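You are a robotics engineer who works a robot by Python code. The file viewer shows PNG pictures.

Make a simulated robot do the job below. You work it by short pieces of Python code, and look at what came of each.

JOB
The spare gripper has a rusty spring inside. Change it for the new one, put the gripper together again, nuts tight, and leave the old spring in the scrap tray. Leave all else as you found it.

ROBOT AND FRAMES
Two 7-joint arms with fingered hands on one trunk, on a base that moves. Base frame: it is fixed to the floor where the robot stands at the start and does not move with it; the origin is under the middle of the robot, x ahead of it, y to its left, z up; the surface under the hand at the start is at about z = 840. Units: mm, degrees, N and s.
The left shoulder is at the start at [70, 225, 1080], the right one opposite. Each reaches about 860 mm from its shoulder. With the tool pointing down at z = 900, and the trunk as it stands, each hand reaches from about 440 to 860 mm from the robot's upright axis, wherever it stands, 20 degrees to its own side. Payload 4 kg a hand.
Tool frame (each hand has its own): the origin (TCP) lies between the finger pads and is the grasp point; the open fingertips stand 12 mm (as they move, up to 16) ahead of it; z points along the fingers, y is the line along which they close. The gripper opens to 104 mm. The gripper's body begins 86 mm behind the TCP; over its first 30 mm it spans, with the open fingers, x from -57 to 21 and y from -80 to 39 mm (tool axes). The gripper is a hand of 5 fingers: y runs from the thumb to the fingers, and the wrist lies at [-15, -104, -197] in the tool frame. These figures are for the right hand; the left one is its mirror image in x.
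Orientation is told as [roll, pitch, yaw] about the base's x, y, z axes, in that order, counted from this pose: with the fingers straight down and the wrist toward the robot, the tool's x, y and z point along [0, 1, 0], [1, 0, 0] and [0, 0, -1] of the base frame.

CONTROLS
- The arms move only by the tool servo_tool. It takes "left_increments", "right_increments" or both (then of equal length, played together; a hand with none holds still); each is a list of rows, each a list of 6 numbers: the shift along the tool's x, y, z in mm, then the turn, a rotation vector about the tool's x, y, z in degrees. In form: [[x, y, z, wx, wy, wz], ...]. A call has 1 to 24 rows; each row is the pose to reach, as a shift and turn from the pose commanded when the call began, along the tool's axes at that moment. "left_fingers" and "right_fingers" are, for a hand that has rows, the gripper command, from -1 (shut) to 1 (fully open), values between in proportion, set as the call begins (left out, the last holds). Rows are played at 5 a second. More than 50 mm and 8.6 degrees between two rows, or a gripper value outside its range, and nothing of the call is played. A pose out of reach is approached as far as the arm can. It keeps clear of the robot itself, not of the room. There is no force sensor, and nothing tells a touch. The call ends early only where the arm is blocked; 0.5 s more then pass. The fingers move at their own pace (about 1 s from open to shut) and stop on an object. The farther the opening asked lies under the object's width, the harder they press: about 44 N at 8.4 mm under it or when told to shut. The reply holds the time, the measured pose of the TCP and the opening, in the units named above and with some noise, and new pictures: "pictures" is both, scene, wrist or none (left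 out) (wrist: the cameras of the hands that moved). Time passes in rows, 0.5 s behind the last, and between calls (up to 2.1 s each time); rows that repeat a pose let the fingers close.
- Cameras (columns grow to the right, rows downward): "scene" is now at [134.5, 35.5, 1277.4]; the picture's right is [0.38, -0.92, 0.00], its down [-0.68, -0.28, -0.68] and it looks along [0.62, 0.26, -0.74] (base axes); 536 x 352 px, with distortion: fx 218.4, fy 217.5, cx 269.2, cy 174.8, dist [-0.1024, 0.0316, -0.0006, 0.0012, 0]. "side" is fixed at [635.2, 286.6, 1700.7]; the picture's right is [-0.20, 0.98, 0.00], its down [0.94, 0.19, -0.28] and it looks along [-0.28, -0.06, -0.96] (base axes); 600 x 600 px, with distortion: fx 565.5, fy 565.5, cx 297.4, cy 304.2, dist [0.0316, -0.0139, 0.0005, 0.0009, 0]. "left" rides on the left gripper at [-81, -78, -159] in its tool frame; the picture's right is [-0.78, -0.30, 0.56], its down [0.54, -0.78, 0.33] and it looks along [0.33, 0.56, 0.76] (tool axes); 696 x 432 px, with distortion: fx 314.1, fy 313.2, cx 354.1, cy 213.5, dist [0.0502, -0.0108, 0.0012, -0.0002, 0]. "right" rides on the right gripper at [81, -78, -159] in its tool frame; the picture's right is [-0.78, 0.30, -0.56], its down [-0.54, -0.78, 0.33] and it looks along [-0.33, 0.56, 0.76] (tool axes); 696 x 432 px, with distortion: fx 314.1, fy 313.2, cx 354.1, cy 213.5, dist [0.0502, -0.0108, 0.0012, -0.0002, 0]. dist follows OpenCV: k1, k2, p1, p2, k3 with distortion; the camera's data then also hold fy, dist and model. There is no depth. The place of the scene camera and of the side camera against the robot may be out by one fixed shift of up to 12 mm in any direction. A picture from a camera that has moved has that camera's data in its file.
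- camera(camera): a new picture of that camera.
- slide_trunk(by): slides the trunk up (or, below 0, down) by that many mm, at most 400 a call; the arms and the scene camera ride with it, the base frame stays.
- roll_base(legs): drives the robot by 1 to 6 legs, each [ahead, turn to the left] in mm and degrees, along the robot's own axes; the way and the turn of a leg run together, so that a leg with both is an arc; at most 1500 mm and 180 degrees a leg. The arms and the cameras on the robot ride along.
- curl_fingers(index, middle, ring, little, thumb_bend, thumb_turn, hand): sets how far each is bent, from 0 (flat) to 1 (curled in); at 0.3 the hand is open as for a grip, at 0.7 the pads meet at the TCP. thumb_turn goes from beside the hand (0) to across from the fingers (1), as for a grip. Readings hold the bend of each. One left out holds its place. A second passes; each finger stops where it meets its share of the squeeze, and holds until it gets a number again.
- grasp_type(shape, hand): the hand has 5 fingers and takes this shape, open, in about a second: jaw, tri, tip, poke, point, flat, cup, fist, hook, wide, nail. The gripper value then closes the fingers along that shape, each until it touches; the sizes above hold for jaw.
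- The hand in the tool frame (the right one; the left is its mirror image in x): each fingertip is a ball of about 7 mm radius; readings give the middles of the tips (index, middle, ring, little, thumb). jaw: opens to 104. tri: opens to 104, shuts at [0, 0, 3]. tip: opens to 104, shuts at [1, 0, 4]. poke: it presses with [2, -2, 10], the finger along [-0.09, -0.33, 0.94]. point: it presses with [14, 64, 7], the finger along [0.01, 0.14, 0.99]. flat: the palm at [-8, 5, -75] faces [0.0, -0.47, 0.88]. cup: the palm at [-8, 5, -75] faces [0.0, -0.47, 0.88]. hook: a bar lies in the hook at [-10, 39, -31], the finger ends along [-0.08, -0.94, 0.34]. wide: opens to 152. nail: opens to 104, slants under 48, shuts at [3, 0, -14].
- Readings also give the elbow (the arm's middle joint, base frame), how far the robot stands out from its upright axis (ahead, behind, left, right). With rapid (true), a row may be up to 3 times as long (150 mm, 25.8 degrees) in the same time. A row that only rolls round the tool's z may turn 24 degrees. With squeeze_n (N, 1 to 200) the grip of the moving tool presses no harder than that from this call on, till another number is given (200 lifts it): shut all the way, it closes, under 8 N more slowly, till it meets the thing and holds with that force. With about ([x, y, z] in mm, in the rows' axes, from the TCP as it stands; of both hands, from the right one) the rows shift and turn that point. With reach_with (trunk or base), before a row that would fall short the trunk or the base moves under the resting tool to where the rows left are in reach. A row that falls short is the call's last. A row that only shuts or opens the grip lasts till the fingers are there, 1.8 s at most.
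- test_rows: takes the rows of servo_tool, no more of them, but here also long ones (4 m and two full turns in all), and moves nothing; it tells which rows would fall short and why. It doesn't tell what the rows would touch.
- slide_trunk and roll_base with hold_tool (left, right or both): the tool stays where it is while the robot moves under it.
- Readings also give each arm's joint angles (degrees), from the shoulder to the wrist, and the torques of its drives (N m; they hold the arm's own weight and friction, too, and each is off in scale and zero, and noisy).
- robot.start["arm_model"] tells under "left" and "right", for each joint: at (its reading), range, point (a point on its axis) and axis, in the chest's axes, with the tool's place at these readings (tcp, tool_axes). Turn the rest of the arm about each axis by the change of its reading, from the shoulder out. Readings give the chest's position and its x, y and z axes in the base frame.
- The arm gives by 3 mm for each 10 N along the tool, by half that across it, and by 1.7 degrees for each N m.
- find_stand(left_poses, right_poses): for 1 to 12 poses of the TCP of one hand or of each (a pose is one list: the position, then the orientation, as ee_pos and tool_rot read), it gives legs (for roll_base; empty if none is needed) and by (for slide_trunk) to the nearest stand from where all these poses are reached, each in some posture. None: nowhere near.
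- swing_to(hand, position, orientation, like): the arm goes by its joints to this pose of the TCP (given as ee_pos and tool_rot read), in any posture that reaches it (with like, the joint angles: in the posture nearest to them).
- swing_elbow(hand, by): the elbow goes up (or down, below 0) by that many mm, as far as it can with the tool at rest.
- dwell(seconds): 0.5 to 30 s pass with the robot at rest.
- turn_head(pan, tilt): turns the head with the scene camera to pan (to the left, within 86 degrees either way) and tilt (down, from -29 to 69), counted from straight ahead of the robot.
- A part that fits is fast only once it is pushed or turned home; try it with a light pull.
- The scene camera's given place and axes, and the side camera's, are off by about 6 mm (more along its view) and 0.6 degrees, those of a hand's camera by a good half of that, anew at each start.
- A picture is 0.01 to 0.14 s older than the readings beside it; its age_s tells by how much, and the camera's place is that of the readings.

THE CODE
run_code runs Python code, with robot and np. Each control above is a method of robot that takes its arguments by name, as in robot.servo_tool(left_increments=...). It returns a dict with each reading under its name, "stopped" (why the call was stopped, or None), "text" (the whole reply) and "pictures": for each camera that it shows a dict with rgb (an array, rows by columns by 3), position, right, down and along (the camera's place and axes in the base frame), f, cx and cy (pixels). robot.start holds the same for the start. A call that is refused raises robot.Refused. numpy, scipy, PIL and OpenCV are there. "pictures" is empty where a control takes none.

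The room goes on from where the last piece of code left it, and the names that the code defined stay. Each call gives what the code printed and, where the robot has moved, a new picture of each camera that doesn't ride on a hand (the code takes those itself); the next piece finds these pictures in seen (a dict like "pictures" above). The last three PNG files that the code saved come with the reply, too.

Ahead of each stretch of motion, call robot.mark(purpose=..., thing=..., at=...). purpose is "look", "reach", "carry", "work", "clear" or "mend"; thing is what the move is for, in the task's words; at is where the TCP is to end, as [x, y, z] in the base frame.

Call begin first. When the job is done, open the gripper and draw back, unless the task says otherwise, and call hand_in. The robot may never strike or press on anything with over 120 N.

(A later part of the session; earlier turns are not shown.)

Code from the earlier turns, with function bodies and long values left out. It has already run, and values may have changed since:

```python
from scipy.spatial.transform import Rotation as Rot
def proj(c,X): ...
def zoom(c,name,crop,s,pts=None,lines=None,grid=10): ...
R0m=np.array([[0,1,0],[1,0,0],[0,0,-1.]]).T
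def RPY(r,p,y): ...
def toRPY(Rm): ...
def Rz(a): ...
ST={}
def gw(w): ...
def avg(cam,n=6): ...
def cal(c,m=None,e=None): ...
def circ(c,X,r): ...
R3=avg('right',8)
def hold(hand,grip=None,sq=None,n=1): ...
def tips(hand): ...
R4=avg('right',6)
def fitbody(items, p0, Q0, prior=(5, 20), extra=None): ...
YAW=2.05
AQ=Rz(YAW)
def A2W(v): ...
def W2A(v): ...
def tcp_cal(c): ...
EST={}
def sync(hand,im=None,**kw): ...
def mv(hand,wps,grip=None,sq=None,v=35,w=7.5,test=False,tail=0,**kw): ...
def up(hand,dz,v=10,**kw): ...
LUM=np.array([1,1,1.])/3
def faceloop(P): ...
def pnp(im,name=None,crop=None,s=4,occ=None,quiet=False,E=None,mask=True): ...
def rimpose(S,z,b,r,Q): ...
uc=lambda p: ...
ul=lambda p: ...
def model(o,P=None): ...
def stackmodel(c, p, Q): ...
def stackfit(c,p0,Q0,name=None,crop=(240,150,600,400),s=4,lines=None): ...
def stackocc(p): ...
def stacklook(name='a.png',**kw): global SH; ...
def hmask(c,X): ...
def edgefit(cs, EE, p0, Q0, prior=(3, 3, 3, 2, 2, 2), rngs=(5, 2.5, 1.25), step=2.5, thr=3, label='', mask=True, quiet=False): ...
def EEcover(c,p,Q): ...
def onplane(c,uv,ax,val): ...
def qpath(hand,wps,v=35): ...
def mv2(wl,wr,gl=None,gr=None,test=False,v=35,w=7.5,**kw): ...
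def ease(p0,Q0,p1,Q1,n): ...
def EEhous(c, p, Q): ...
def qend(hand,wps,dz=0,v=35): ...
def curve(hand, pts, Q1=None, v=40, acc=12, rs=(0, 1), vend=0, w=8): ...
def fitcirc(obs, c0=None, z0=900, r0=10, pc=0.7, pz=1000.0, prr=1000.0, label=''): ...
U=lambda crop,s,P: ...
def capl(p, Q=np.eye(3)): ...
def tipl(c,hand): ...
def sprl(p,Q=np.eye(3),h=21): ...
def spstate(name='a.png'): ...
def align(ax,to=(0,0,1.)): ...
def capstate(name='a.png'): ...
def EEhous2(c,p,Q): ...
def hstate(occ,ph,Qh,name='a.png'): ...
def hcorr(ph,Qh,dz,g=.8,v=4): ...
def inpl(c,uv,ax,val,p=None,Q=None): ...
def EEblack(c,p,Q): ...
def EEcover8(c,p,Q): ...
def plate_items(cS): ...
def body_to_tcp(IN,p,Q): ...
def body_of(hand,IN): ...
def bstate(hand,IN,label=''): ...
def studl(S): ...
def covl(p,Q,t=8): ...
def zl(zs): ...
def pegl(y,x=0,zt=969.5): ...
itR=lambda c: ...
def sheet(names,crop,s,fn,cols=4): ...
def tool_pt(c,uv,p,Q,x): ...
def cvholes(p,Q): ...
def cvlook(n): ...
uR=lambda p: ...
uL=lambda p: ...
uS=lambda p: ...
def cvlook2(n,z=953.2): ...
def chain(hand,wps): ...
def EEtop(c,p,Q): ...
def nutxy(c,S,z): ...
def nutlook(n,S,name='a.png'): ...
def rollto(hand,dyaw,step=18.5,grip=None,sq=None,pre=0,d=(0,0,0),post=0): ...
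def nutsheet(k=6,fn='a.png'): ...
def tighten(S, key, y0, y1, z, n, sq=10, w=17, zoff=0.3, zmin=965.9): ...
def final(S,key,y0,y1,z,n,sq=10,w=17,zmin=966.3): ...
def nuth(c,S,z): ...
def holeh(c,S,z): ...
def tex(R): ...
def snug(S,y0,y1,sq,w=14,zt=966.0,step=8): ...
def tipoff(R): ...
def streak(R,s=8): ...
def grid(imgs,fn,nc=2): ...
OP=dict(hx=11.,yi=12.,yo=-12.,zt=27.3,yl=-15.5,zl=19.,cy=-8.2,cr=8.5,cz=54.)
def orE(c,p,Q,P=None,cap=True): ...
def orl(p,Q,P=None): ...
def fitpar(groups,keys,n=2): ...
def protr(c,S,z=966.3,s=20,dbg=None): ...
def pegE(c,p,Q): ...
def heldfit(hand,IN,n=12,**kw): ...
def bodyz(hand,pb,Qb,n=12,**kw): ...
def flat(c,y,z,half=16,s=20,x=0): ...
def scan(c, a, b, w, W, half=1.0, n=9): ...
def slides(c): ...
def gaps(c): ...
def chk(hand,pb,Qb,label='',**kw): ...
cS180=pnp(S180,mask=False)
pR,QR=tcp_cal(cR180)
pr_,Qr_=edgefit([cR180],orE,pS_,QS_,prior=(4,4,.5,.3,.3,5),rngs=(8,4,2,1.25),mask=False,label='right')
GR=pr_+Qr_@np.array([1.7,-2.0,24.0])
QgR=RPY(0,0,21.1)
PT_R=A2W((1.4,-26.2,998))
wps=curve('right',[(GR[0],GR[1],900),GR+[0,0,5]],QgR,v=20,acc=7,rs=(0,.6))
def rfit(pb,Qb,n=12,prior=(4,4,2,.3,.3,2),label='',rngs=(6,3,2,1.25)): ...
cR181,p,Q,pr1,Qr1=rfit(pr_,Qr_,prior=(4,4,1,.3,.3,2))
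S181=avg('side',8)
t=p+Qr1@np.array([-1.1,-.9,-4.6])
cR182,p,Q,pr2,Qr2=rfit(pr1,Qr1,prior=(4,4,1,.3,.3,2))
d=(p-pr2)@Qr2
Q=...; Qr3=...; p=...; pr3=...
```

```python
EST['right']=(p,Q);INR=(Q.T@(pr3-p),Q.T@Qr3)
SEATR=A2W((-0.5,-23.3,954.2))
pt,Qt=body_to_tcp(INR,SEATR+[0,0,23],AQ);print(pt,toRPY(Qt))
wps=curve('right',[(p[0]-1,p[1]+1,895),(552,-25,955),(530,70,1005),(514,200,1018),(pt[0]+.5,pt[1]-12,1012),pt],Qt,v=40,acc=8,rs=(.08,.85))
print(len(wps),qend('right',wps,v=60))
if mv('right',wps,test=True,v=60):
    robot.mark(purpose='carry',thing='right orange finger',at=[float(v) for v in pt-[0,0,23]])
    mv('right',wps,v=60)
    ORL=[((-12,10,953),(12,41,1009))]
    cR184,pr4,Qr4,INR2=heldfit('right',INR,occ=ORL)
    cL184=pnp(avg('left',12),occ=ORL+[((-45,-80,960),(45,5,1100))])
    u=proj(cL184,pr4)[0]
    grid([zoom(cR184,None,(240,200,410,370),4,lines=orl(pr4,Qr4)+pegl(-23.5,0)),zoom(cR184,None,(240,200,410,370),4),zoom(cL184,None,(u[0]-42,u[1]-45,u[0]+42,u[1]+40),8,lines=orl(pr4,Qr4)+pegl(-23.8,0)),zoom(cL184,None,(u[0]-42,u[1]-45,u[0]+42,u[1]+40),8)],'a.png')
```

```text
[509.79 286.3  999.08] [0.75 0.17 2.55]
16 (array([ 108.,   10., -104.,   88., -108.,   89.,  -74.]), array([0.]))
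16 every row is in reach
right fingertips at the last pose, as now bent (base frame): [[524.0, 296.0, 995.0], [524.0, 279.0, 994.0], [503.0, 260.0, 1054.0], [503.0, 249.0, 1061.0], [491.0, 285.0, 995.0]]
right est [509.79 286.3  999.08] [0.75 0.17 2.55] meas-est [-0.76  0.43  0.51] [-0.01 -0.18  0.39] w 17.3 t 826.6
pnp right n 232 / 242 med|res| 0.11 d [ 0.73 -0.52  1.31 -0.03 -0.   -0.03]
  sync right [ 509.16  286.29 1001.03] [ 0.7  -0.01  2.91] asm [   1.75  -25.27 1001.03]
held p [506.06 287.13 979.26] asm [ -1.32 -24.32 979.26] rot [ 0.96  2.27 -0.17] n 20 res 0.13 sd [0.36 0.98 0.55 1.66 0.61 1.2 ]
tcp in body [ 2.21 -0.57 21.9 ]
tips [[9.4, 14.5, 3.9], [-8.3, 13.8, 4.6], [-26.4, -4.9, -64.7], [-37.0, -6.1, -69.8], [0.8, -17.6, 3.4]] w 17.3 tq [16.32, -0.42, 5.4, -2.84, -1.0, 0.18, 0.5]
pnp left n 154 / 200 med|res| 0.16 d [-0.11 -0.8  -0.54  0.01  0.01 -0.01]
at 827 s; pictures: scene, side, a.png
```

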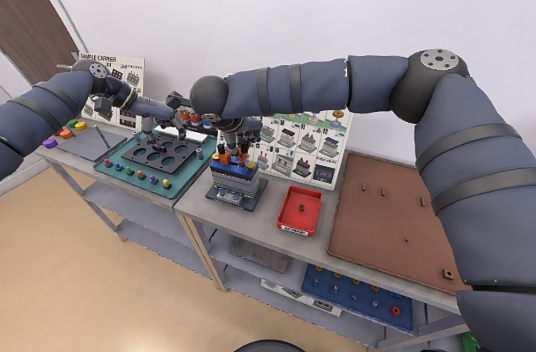

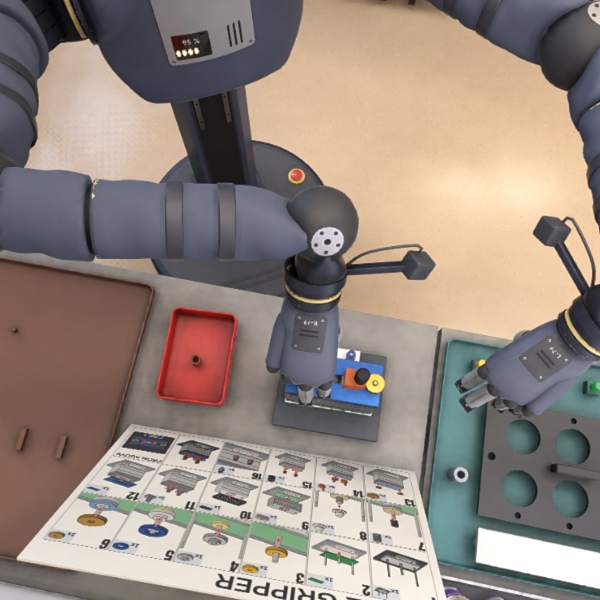

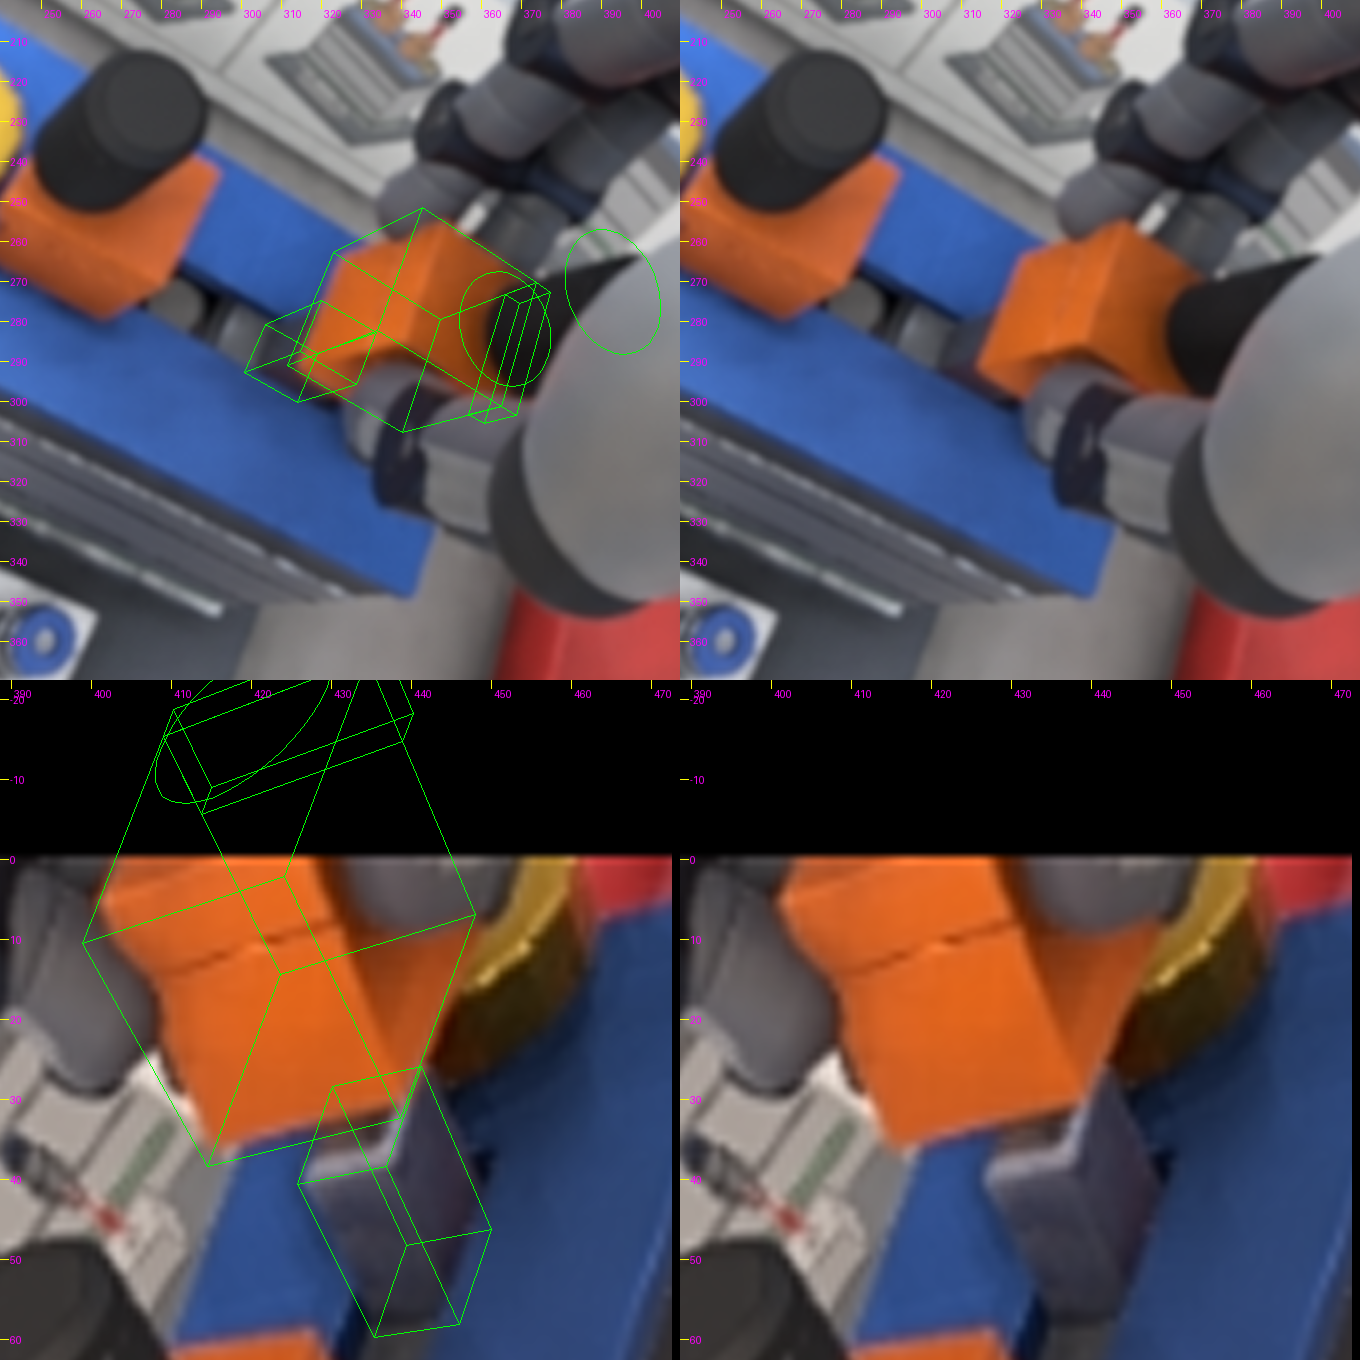

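```python
hx,yi,zt=OP['hx'],OP['yi'],OP['zt']
U=lambda x,y:np.array([240+(x-680+.5)/4-.5,200+(y+.5)/4-.5])
u0=(int(round(u[0]-42)),int(round(u[1]-45)));UL=lambda x,y:np.array([u0[0]+(x-680+.5)/8-.5,u0[1]+(y-680+.5)/8-.5])
items=[(cR184,'p',(hx,yi,zt),U(1126,219),1),(cR184,'p',(-hx,yi,zt),U(1082,343),1),(cR184,'p',(-hx,yi,0),U(977,362),1),(cR184,'p',(hx,yi,0),U(1019,259),1),
       (cL184,'p',(hx,yi,0),UL(893,1149),1),(cL184,'p',(-hx,yi,0),UL(1088,1102),1),(cL184,'p',(hx,yi,zt),UL(778,903),1)]
pr5,Qr5=fitbody(items,pr4,Qr4,prior=(5,20));print(W2A(pr5),Rot.from_matrix(AQ.T@Qr5).as_euler('xyz',degrees=True))
cR184=sync('right',avg('right',20),occ=ORL)
pr5,Qr5=edgefit([cR184,cL184],orE,pr5,Qr5,prior=(2,2,2,3,3,3),rngs=(3,2,1.25),mask=False,label='both')
pr5b,Qr5b=edgefit([cR184],orE,pr5,Qr5,prior=(2,2,.6,3,3,3),rngs=(2,1.25),mask=False,label='right only')
p,Q=EST['right'];print('tcp in body',(p-pr5)@Qr5)
for t in ST['right_fingertips']: print(((p+Q@t)-pr5)@Qr5)
grid([zoom(cR184,None,(280,215,410,345),5,lines=orl(pr5,Qr5)+[circ(cR184,p+Q@np.array(ST['right_fingertips'][i]),7) for i in (0,1,4)]),zoom(cL184,None,(u[0]-42,0,u[0]+42,u[1]+50),8,lines=orl(pr5,Qr5)+pegl(-23.8,0))],'a.png')
```

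```text
res [ 0.   0.4  0.1 -0.3 -0.6  1.7  0.6 -0.6 -0.2  0.4 -0.8  0.1 -0.4 -0. ] sd [0.75 0.69 0.91 1.32 1.23 1.68]
[ -1.66 -25.53 978.46] [ 7.23  3.12 -1.13]
pnp right n 233 / 242 med|res| 0.11 d [ 0.73 -0.5   1.31 -0.04 -0.   -0.03]
  sync right [ 509.15  286.3  1001.05] [ 0.7  -0.01  2.91] asm [   1.75  -25.25 1001.05]
both p [505.66 286.   978.78] asm [ -1.75 -25.43 978.78] rot [ 6.99  3.18 -0.27] n 79 res 0.19 sd [0.26 0.22 0.32 0.7  0.49 1.06]
right only p [505.77 286.07 978.86] asm [ -1.64 -25.37 978.86] rot [ 7.12  3.   -0.06] n 46 res 0.13 sd [0.32 0.25 0.54 0.75 0.56 1.23]
tcp in body [ 2.26  2.93 22.24]
[16.75 12.23 18.09]
[16.46 -5.45 19.32]
[ -5.68 -16.36  89.12]
[ -6.94 -26.37  95.29]
[-15.14   2.88  17.84]
at 827 s; pictures: a.png
```

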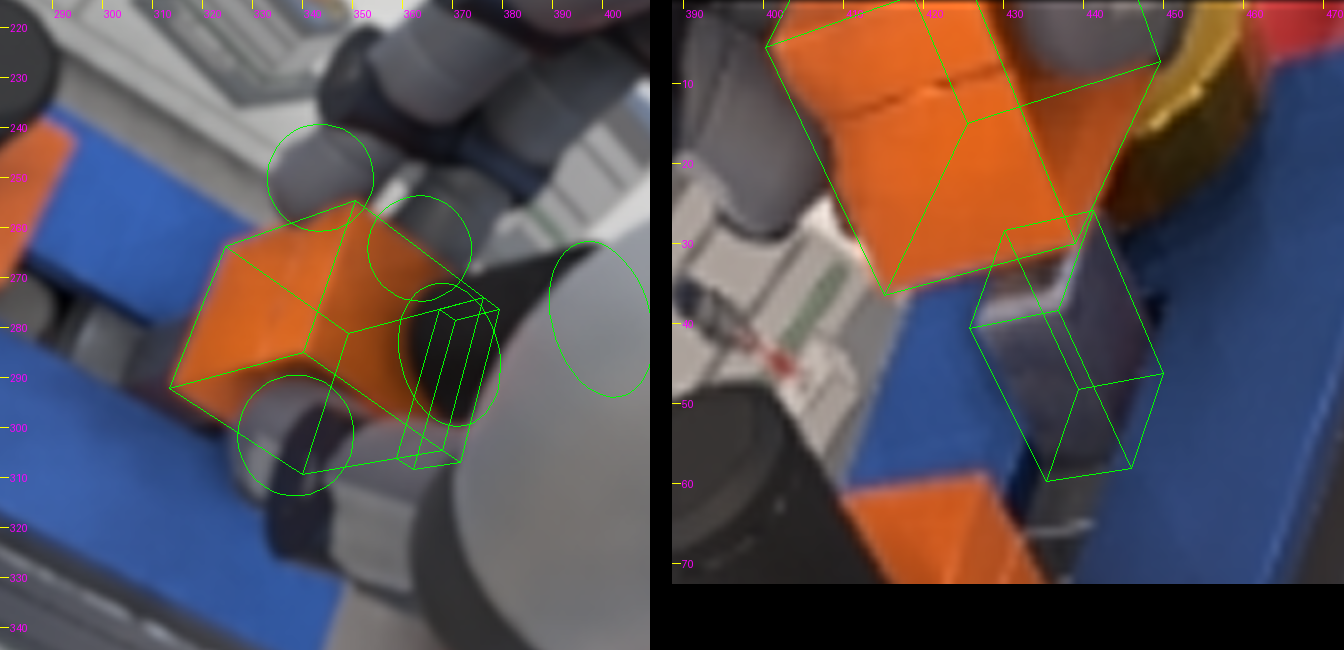

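```python
def slideR(c): return round(scan(c,(0,-6.5,946.8),(0,-11.3,946.8),(1,0,0),LUM,2)[1],2)
cR3,cR4=pnp(R3,quiet=True),pnp(R4,quiet=True)
print('slide end: start',slideR(cR3),slideR(cR4),'now',slideR(cR184))
pp,Qp=edgefit([cS180],lambda c,p,Q:[(*e,LUM) for e in faceloop([p+Q@np.array(v) for v in ((-4.3,-5.3,0),(-4.3,5.3,0),(4.3,5.3,0),(4.3,-5.3,0))])],A2W((0,-24,969.5)),AQ,prior=(2,2,.1,.1,.1,.5),rngs=(2,1.25),step=1.,mask=False,label='peg, side')
p,Q=EST['right'];INR=(Q.T@(pr5-p),Q.T@Qr5)
pt,Qt=body_to_tcp(INR,A2W((-0.5,-23.6,973.5)),AQ);print(pt,toRPY(Qt))
wps=ease(p,Q,pt,Qt,3)
if mv('right',wps,test=True,v=60):
    mv('right',wps,v=60)
    def both(IN,n=12,prior=(2,2,2,3,3,3)):
        cr=sync('right',avg('right',n),occ=ORL,quiet=True);cl=pnp(avg('left',n),occ=ORL+[((-45,-80,960),(45,5,1100))],quiet=True)
        pb,Qb=edgefit([cr,cl],orE,*body_of('right',IN),prior=prior,rngs=(4,2.5,1.25),mask=False,label='both')
        pb,Qb=edgefit([cr,cl],orE,pb,Qb,prior=prior,rngs=(2,1.25),mask=False,label='both')
        p,Q=EST['right'];print('tcp in body',(p-pb)@Qb,'slide',slideR(cr));tips('right');u=proj(cl,pb)[0]
        grid([zoom(cr,None,(270,215,400,345),5,lines=orl(pb,Qb)),zoom(cl,None,(u[0]-42,0,u[0]+42,81),8,lines=orl(pb,Qb)+pegl(-23.8,0)),zoom(cr,None,(270,215,400,345),5),zoom(cl,None,(u[0]-42,0,u[0]+42,81),8)],'a.png')
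        return cr,cl,pb,Qb,(Q.T@(pb-p),Q.T@Qb)
    cR185,cL185,pr6,Qr6,INR=both(INR)
```

```text
slide end: start -9.44 -9.62 now -10.2
peg, side p [507.32 287.04 969.5 ] asm [ -0.06 -24.45 969.5 ] rot [ 0.   -0.    0.02] n 32 res 0.26 sd [0.25 0.33 0.1  0.1  0.1  0.5 ]
[509.   290.88 995.74] [-6.36 -3.03  3.56]
3 every row is in reach
right fingertips at the last pose, as now bent (base frame): [[524.0, 300.0, 989.0], [523.0, 283.0, 991.0], [501.0, 271.0, 1060.0], [501.0, 261.0, 1066.0], [492.0, 289.0, 989.0]]
right est [509.   290.88 995.74] [-6.36 -3.03  3.56] meas-est [ 0.35  0.29 -2.41] [-0.1   0.03 -0.04] w 17.3 t 827.7
  sync right [509.11 291.83 994.57] [-6.48 -2.98  3.54] asm [  1.89 -19.73 994.57]
both p [507.04 288.69 972.42] asm [ -0.29 -22.8  972.42] rot [-0.95 -0.6  -0.39] n 96 res 0.22 sd [0.35 0.3  0.42 0.65 0.49 1.08]
both p [507.07 288.64 972.4 ] asm [ -0.25 -22.85 972.4 ] rot [-1.22 -0.69 -0.62] n 95 res 0.23 sd [0.34 0.3  0.42 0.65 0.48 1.09]
tcp in body [ 2.38  2.67 22.21] slide -10.02
tips [[9.4, 14.5, 3.9], [-8.3, 13.8, 4.6], [-26.4, -4.9, -64.7], [-37.0, -6.1, -69.8], [0.8, -17.6, 3.4]] w 17.3 tq [17.13, 0.39, 4.9, -3.65, -1.0, 0.38, 0.54]
at 828 s; pictures: scene, side, a.png
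```

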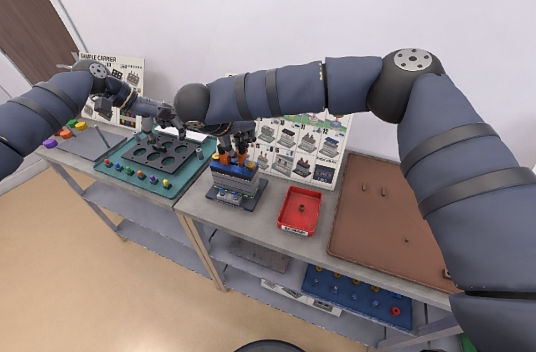

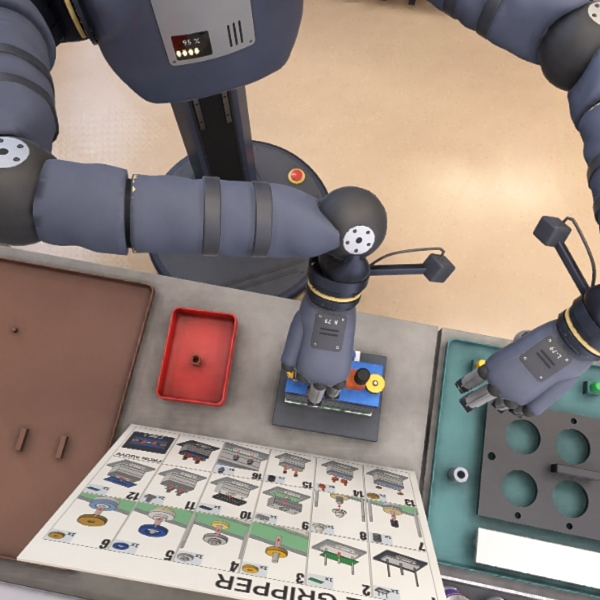

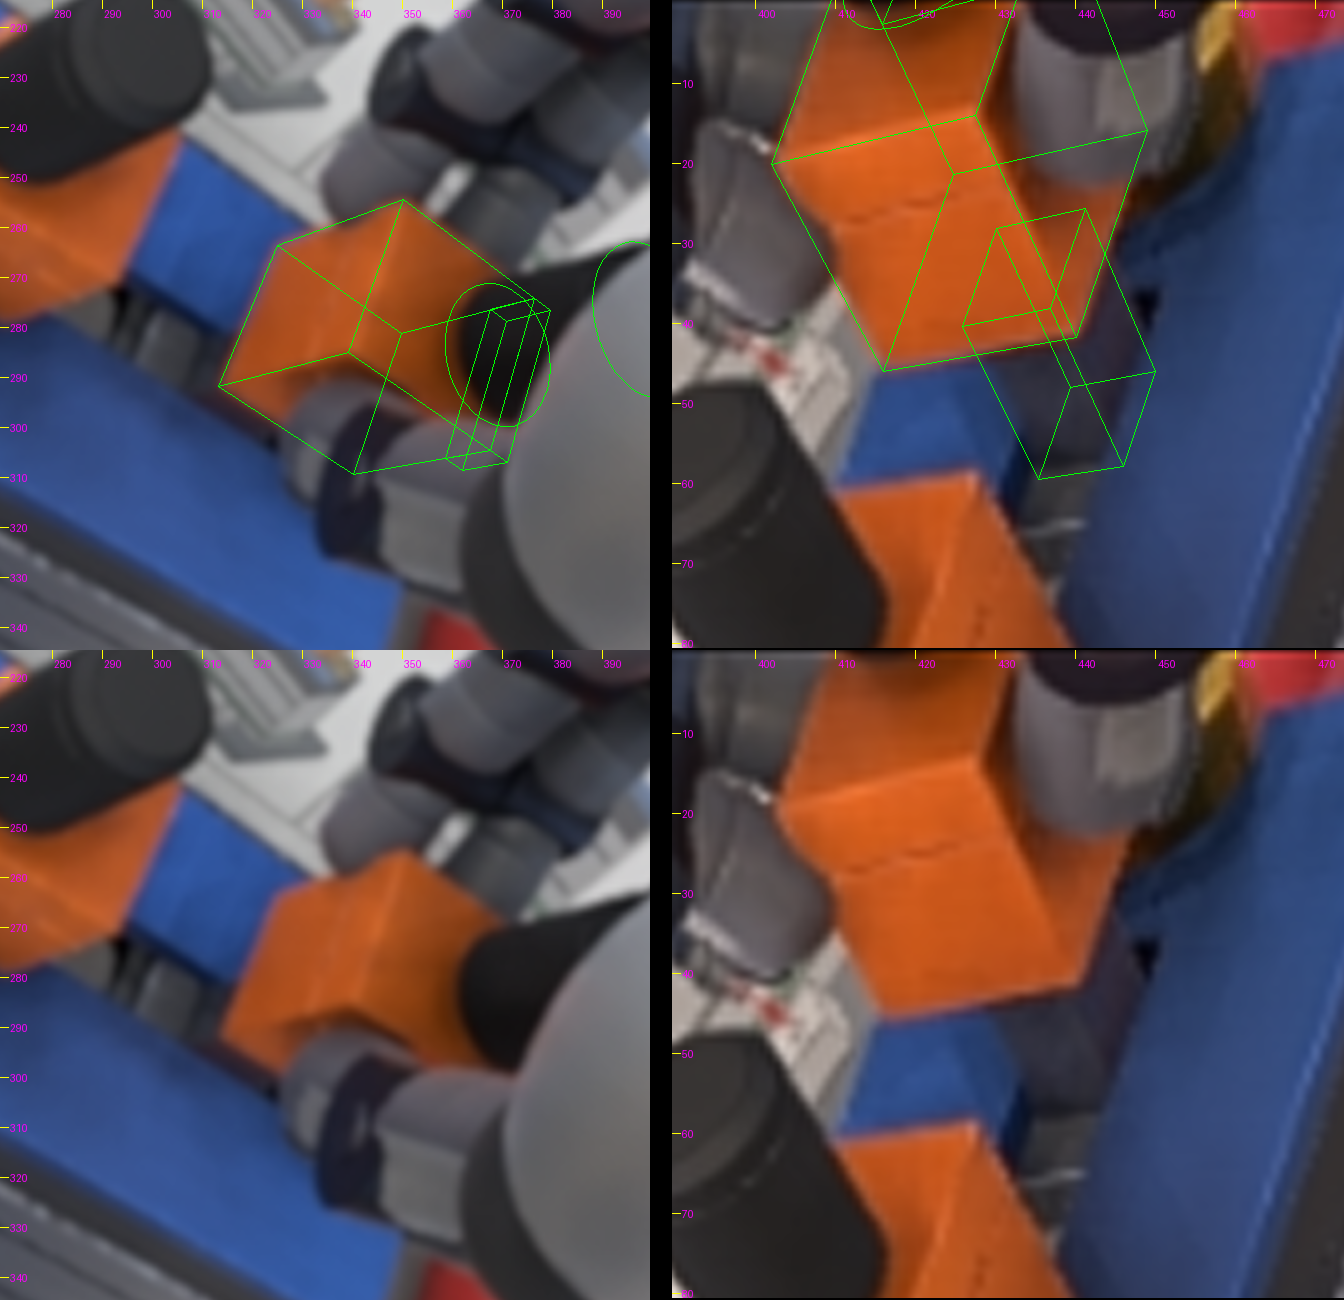

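```python
pt,Qt=body_to_tcp(INR,A2W((-0.35,-24.1,971.0)),AQ);print(pt,toRPY(Qt))
mv('right',[(pt,Qt,1.5)])
cR186,cL186,pr7,Qr7,INR=both(INR)
```

```text
[509.3  290.14 993.21] [-5.23 -2.33  4.1 ]
right est [509.3  290.14 993.21] [-5.23 -2.33  4.1 ] meas-est [-0.36  0.39 -2.05] [ 0.32 -0.22 -0.04] w 17.3 t 828.3
  sync right [509.22 289.99 992.4 ] [-4.97 -2.53  4.03] asm [  1.95 -21.57 992.4 ]
both p [506.88 287.46 970.3 ] asm [ -0.48 -24.01 970.3 ] rot [ 0.17 -0.25 -0.35] n 97 res 0.18 sd [0.29 0.27 0.38 0.64 0.46 1.04]
both p [506.87 287.46 970.32] asm [ -0.5  -24.01 970.32] rot [ 0.12 -0.27 -0.42] n 97 res 0.19 sd [0.29 0.27 0.38 0.63 0.46 1.04]
tcp in body [ 2.52  2.51 22.07] slide -10.06
tips [[9.4, 14.5, 3.9], [-8.3, 13.8, 4.6], [-26.4, -4.9, -64.7], [-37.0, -6.1, -69.8], [0.8, -17.6, 3.4]] w 17.3 tq [16.47, 0.75, 5.36, -2.83, -0.98, 0.27, 0.43]
at 828 s; pictures: scene, side, a.png
```

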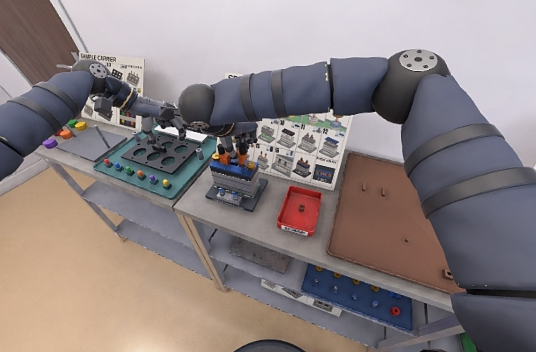

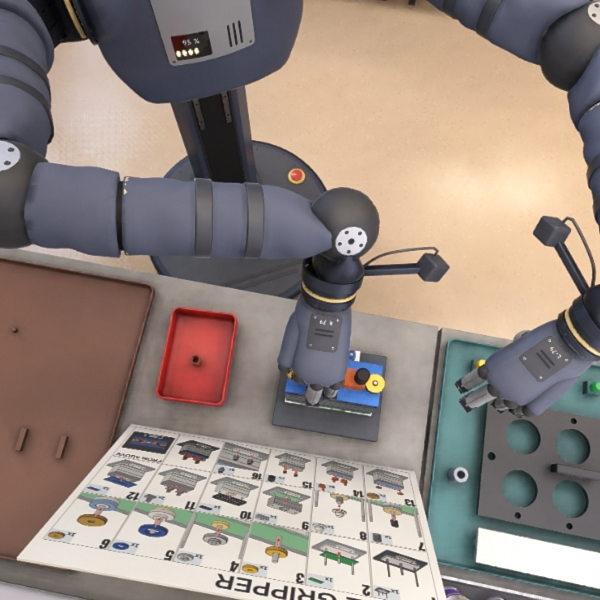

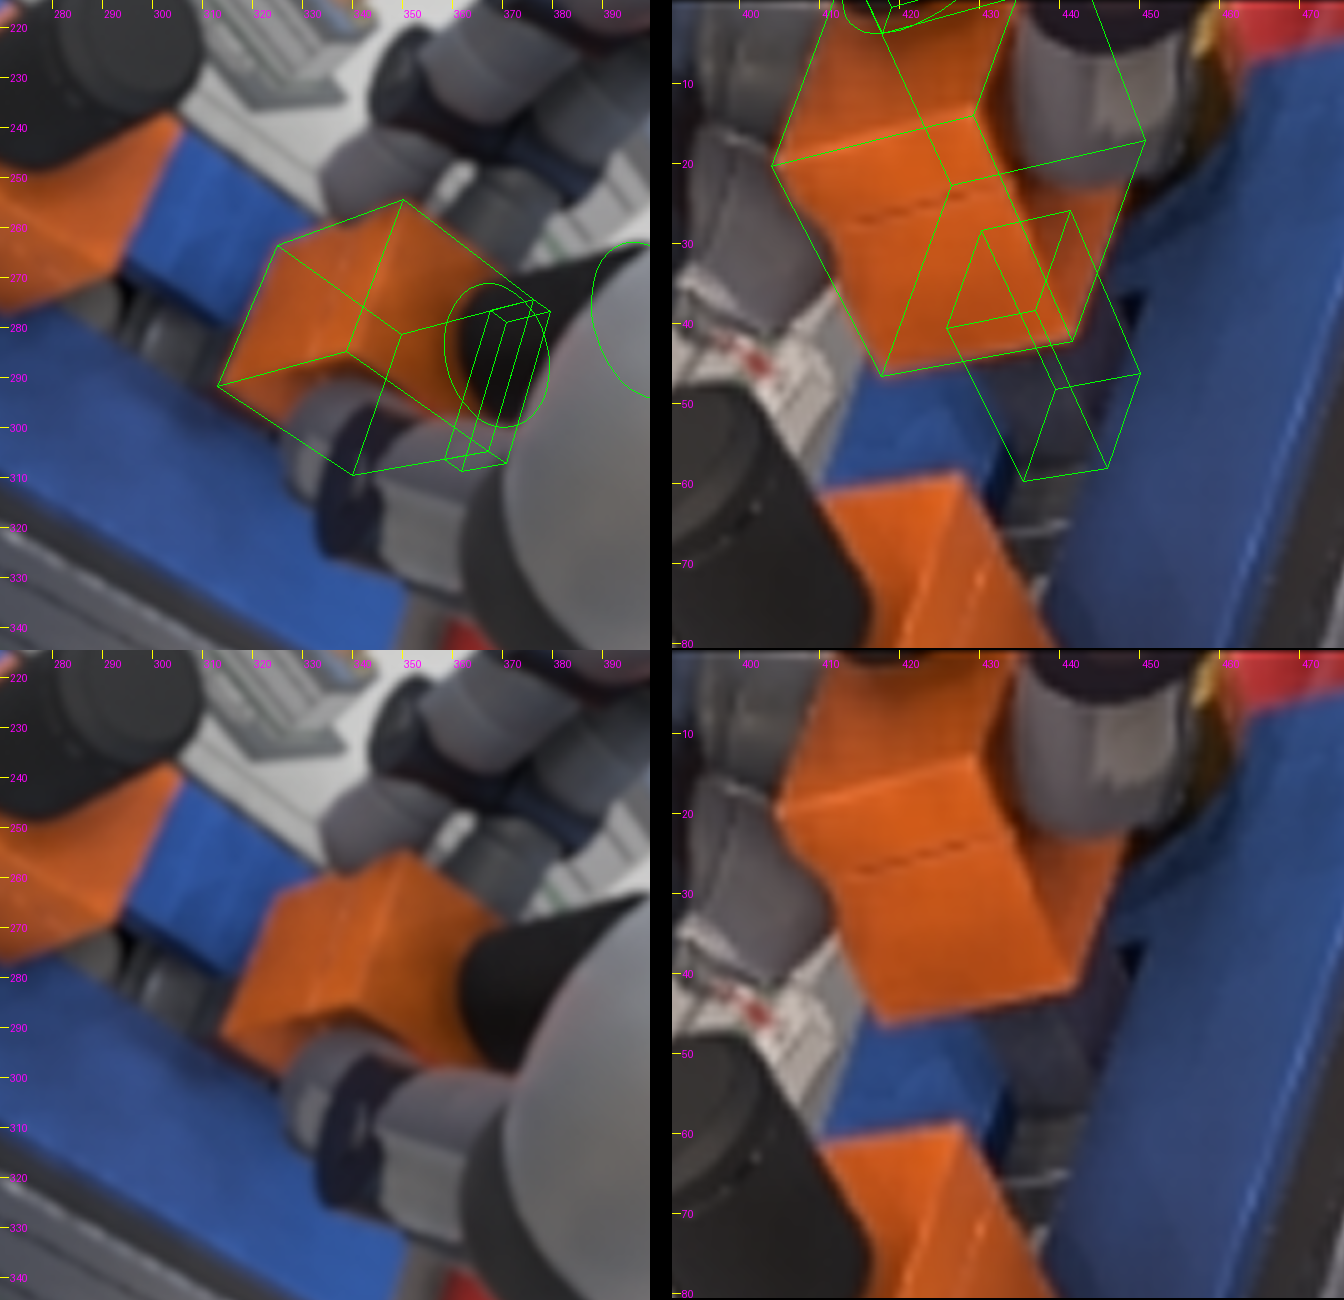

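```python
up('right',-6,v=2)
cR187,cL187,pr8,Qr8,INR=both(INR)
```

```text
right est [509.22 289.99 986.4 ] [-4.97 -2.53  4.03] meas-est [-0.43 -0.79 -1.35] [-0.01 -0.01  0.04] w 17.3 t 829.7
  sync right [508.83 289.37 986.1 ] [-5.   -2.52  4.05] asm [  1.53 -22.18 986.1 ]
both p [506.69 286.78 963.73] asm [ -0.7  -24.69 963.73] rot [-0.39 -0.79 -0.85] n 103 res 0.21 sd [0.29 0.26 0.38 0.45 0.45 0.93]
both p [506.7  286.76 963.72] asm [ -0.69 -24.71 963.72] rot [-0.42 -0.81 -0.92] n 104 res 0.21 sd [0.28 0.26 0.38 0.44 0.45 0.94]
tcp in body [ 2.49  2.41 22.37] slide -10.18
tips [[9.4, 14.5, 3.9], [-8.3, 13.8, 4.6], [-26.4, -4.9, -64.7], [-37.0, -6.1, -69.8], [0.8, -17.6, 3.4]] w 17.3 tq [16.5, -0.22, 5.09, -3.54, -0.77, 0.38, 0.48]
at 830 s; pictures: scene, side, a.png
```

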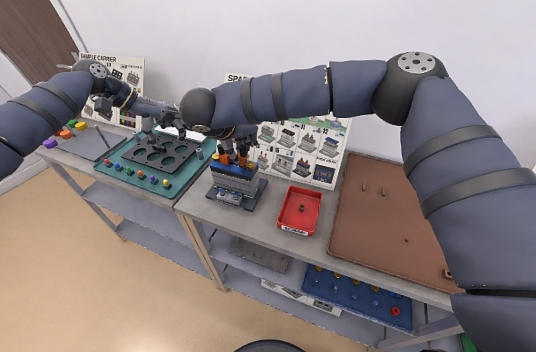

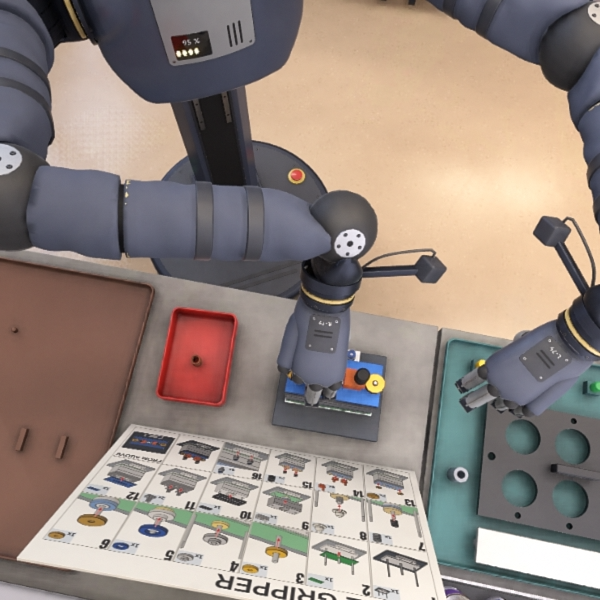

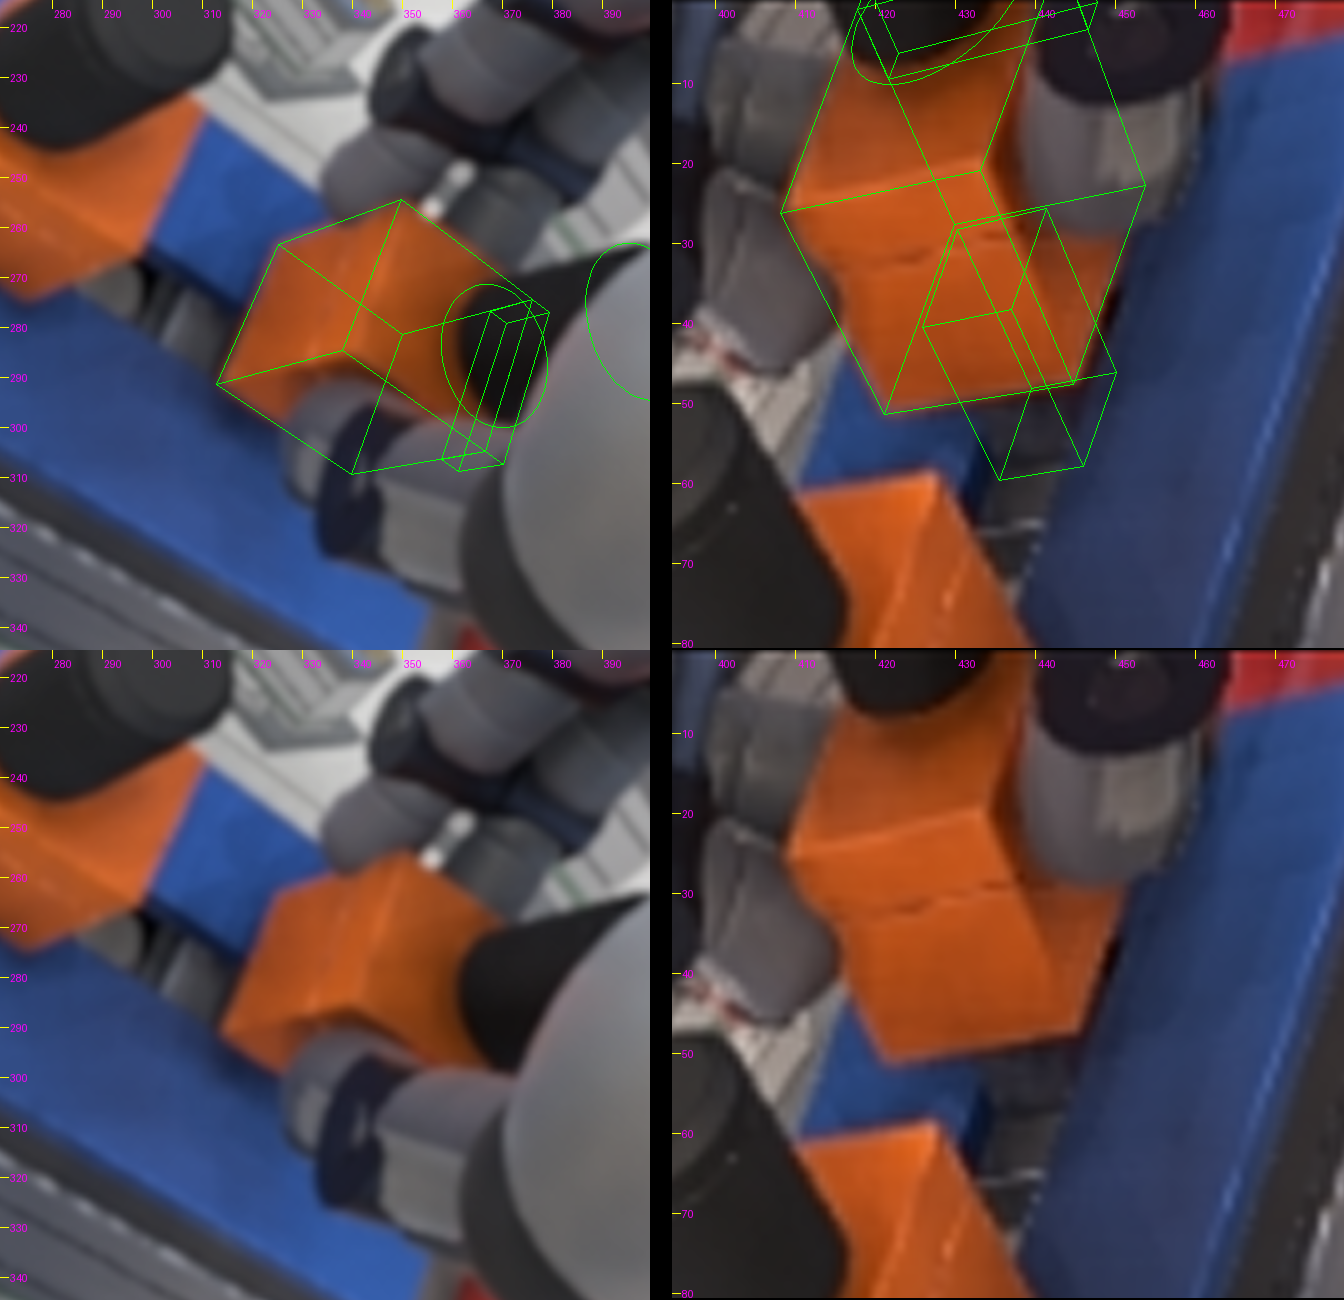

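```python
robot.mark(purpose='work',thing='right orange finger',at=[509.1,290,976])
p,Q=EST['right'];t=p+AQ@np.array([.3,.7,0])
mv('right',[(t-[0,0,8],Rz(.5)@Q,3),(t-[0,0,13.5],Rz(.5)@Q,2)])
CMDR=EST['right']
cR188,cL188,pr9,Qr9,INR9=both((INR[0],INR[1]))
```

```text
right est [509.1  290.08 972.6 ] [-5.   -2.52  4.55] meas-est [-0.3  -1.    2.43] [ 0.02 -0.18  0.05] w 17.4 t 831.1
  sync right [508.95 289.43 976.03] [-4.99 -2.68  4.57] asm [  1.65 -22.12 976.03]
both p [507.21 286.27 953.68] asm [ -0.2  -25.22 953.68] rot [-0.95 -0.48 -0.01] n 108 res 0.17 sd [0.29 0.29 0.4  0.4  0.41 0.8 ]
both p [507.23 286.25 953.65] asm [ -0.18 -25.24 953.65] rot [-0.96 -0.48  0.01] n 108 res 0.17 sd [0.29 0.28 0.4  0.4  0.41 0.8 ]
tcp in body [ 2.01  2.75 22.43] slide -10.52
tips [[9.4, 14.5, 3.9], [-8.3, 13.8, 4.6], [-26.4, -4.9, -64.7], [-37.0, -6.1, -69.8], [0.8, -17.6, 3.4]] w 17.4 tq [14.95, -0.43, 4.24, -3.31, -0.69, 0.18, 0.48]
at 831 s; pictures: scene, side, a.png
```

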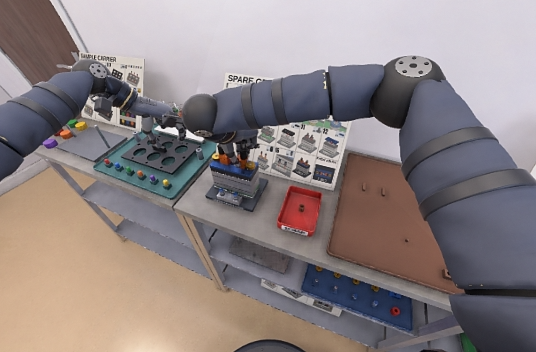

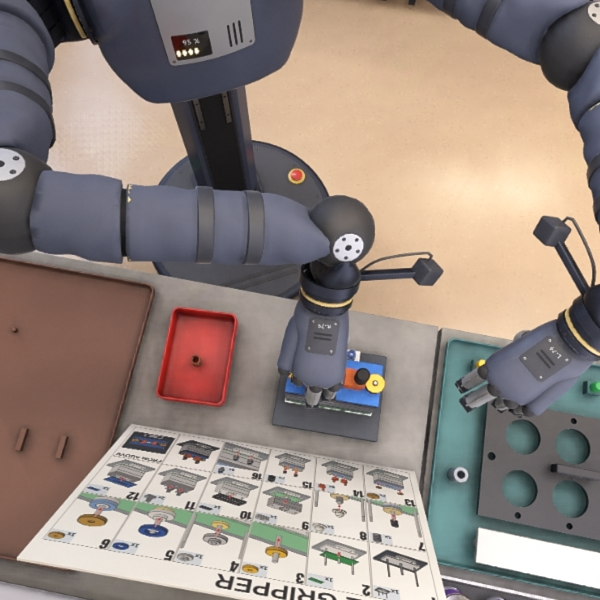

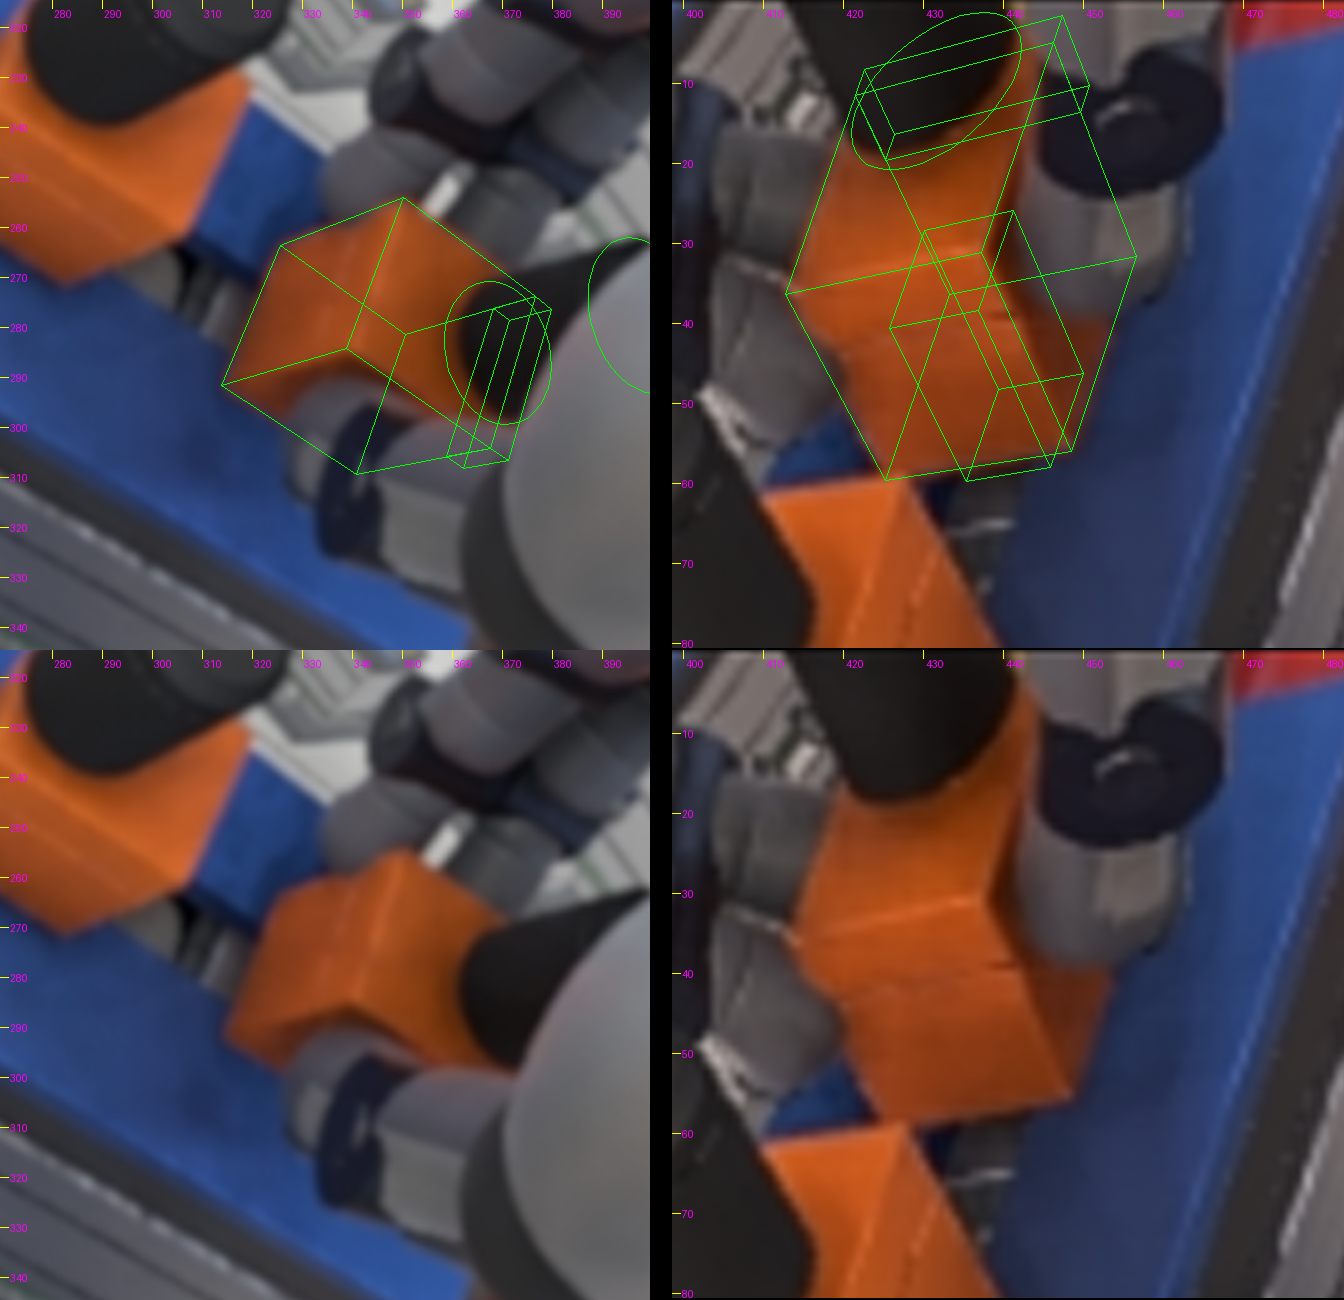

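```python
EST['right']=CMDR;p,Q=CMDR
t=p+AQ@np.array([-.2,1.9,0])
mv('right',[(t+[0,0,2.6],Q,1.7),(t+[0,0,2.6],Q,1.7),(t-[0,0,4.0],Q,2.2)])
CMDR=EST['right']
cR189,cL189,pr10,Qr10,INR10=both(INR9)
```

```text
right est [508.84 291.97 968.6 ] [-5.   -2.52  4.55] meas-est [ 0.55 -0.44  5.13] [ 0.15 -0.2   0.01] w 17.5 t 832.7
  sync right [509.46 291.73 974.86] [-4.85 -2.72  4.52] asm [  2.25 -19.85 974.86]
both p [507.68 287.94 953.52] asm [  0.33 -23.57 953.52] rot [-1.48 -0.51 -0.14] n 112 res 0.23 sd [0.31 0.29 0.41 0.39 0.47 0.9 ]
both p [507.66 287.95 953.57] asm [  0.31 -23.55 953.57] rot [-1.52 -0.53 -0.14] n 112 res 0.24 sd [0.31 0.29 0.41 0.39 0.46 0.9 ]
tcp in body [ 2.12  3.15 21.38] slide -9.38
tips [[9.4, 14.5, 3.9], [-7.9, 15.1, 4.7], [-26.4, -4.9, -64.7], [-37.0, -6.1, -69.8], [0.8, -17.6, 3.4]] w 17.5 tq [11.57, -1.01, 2.35, -2.57, -0.14, -0.18, 0.47]
at 833 s; pictures: scene, side, a.png
```

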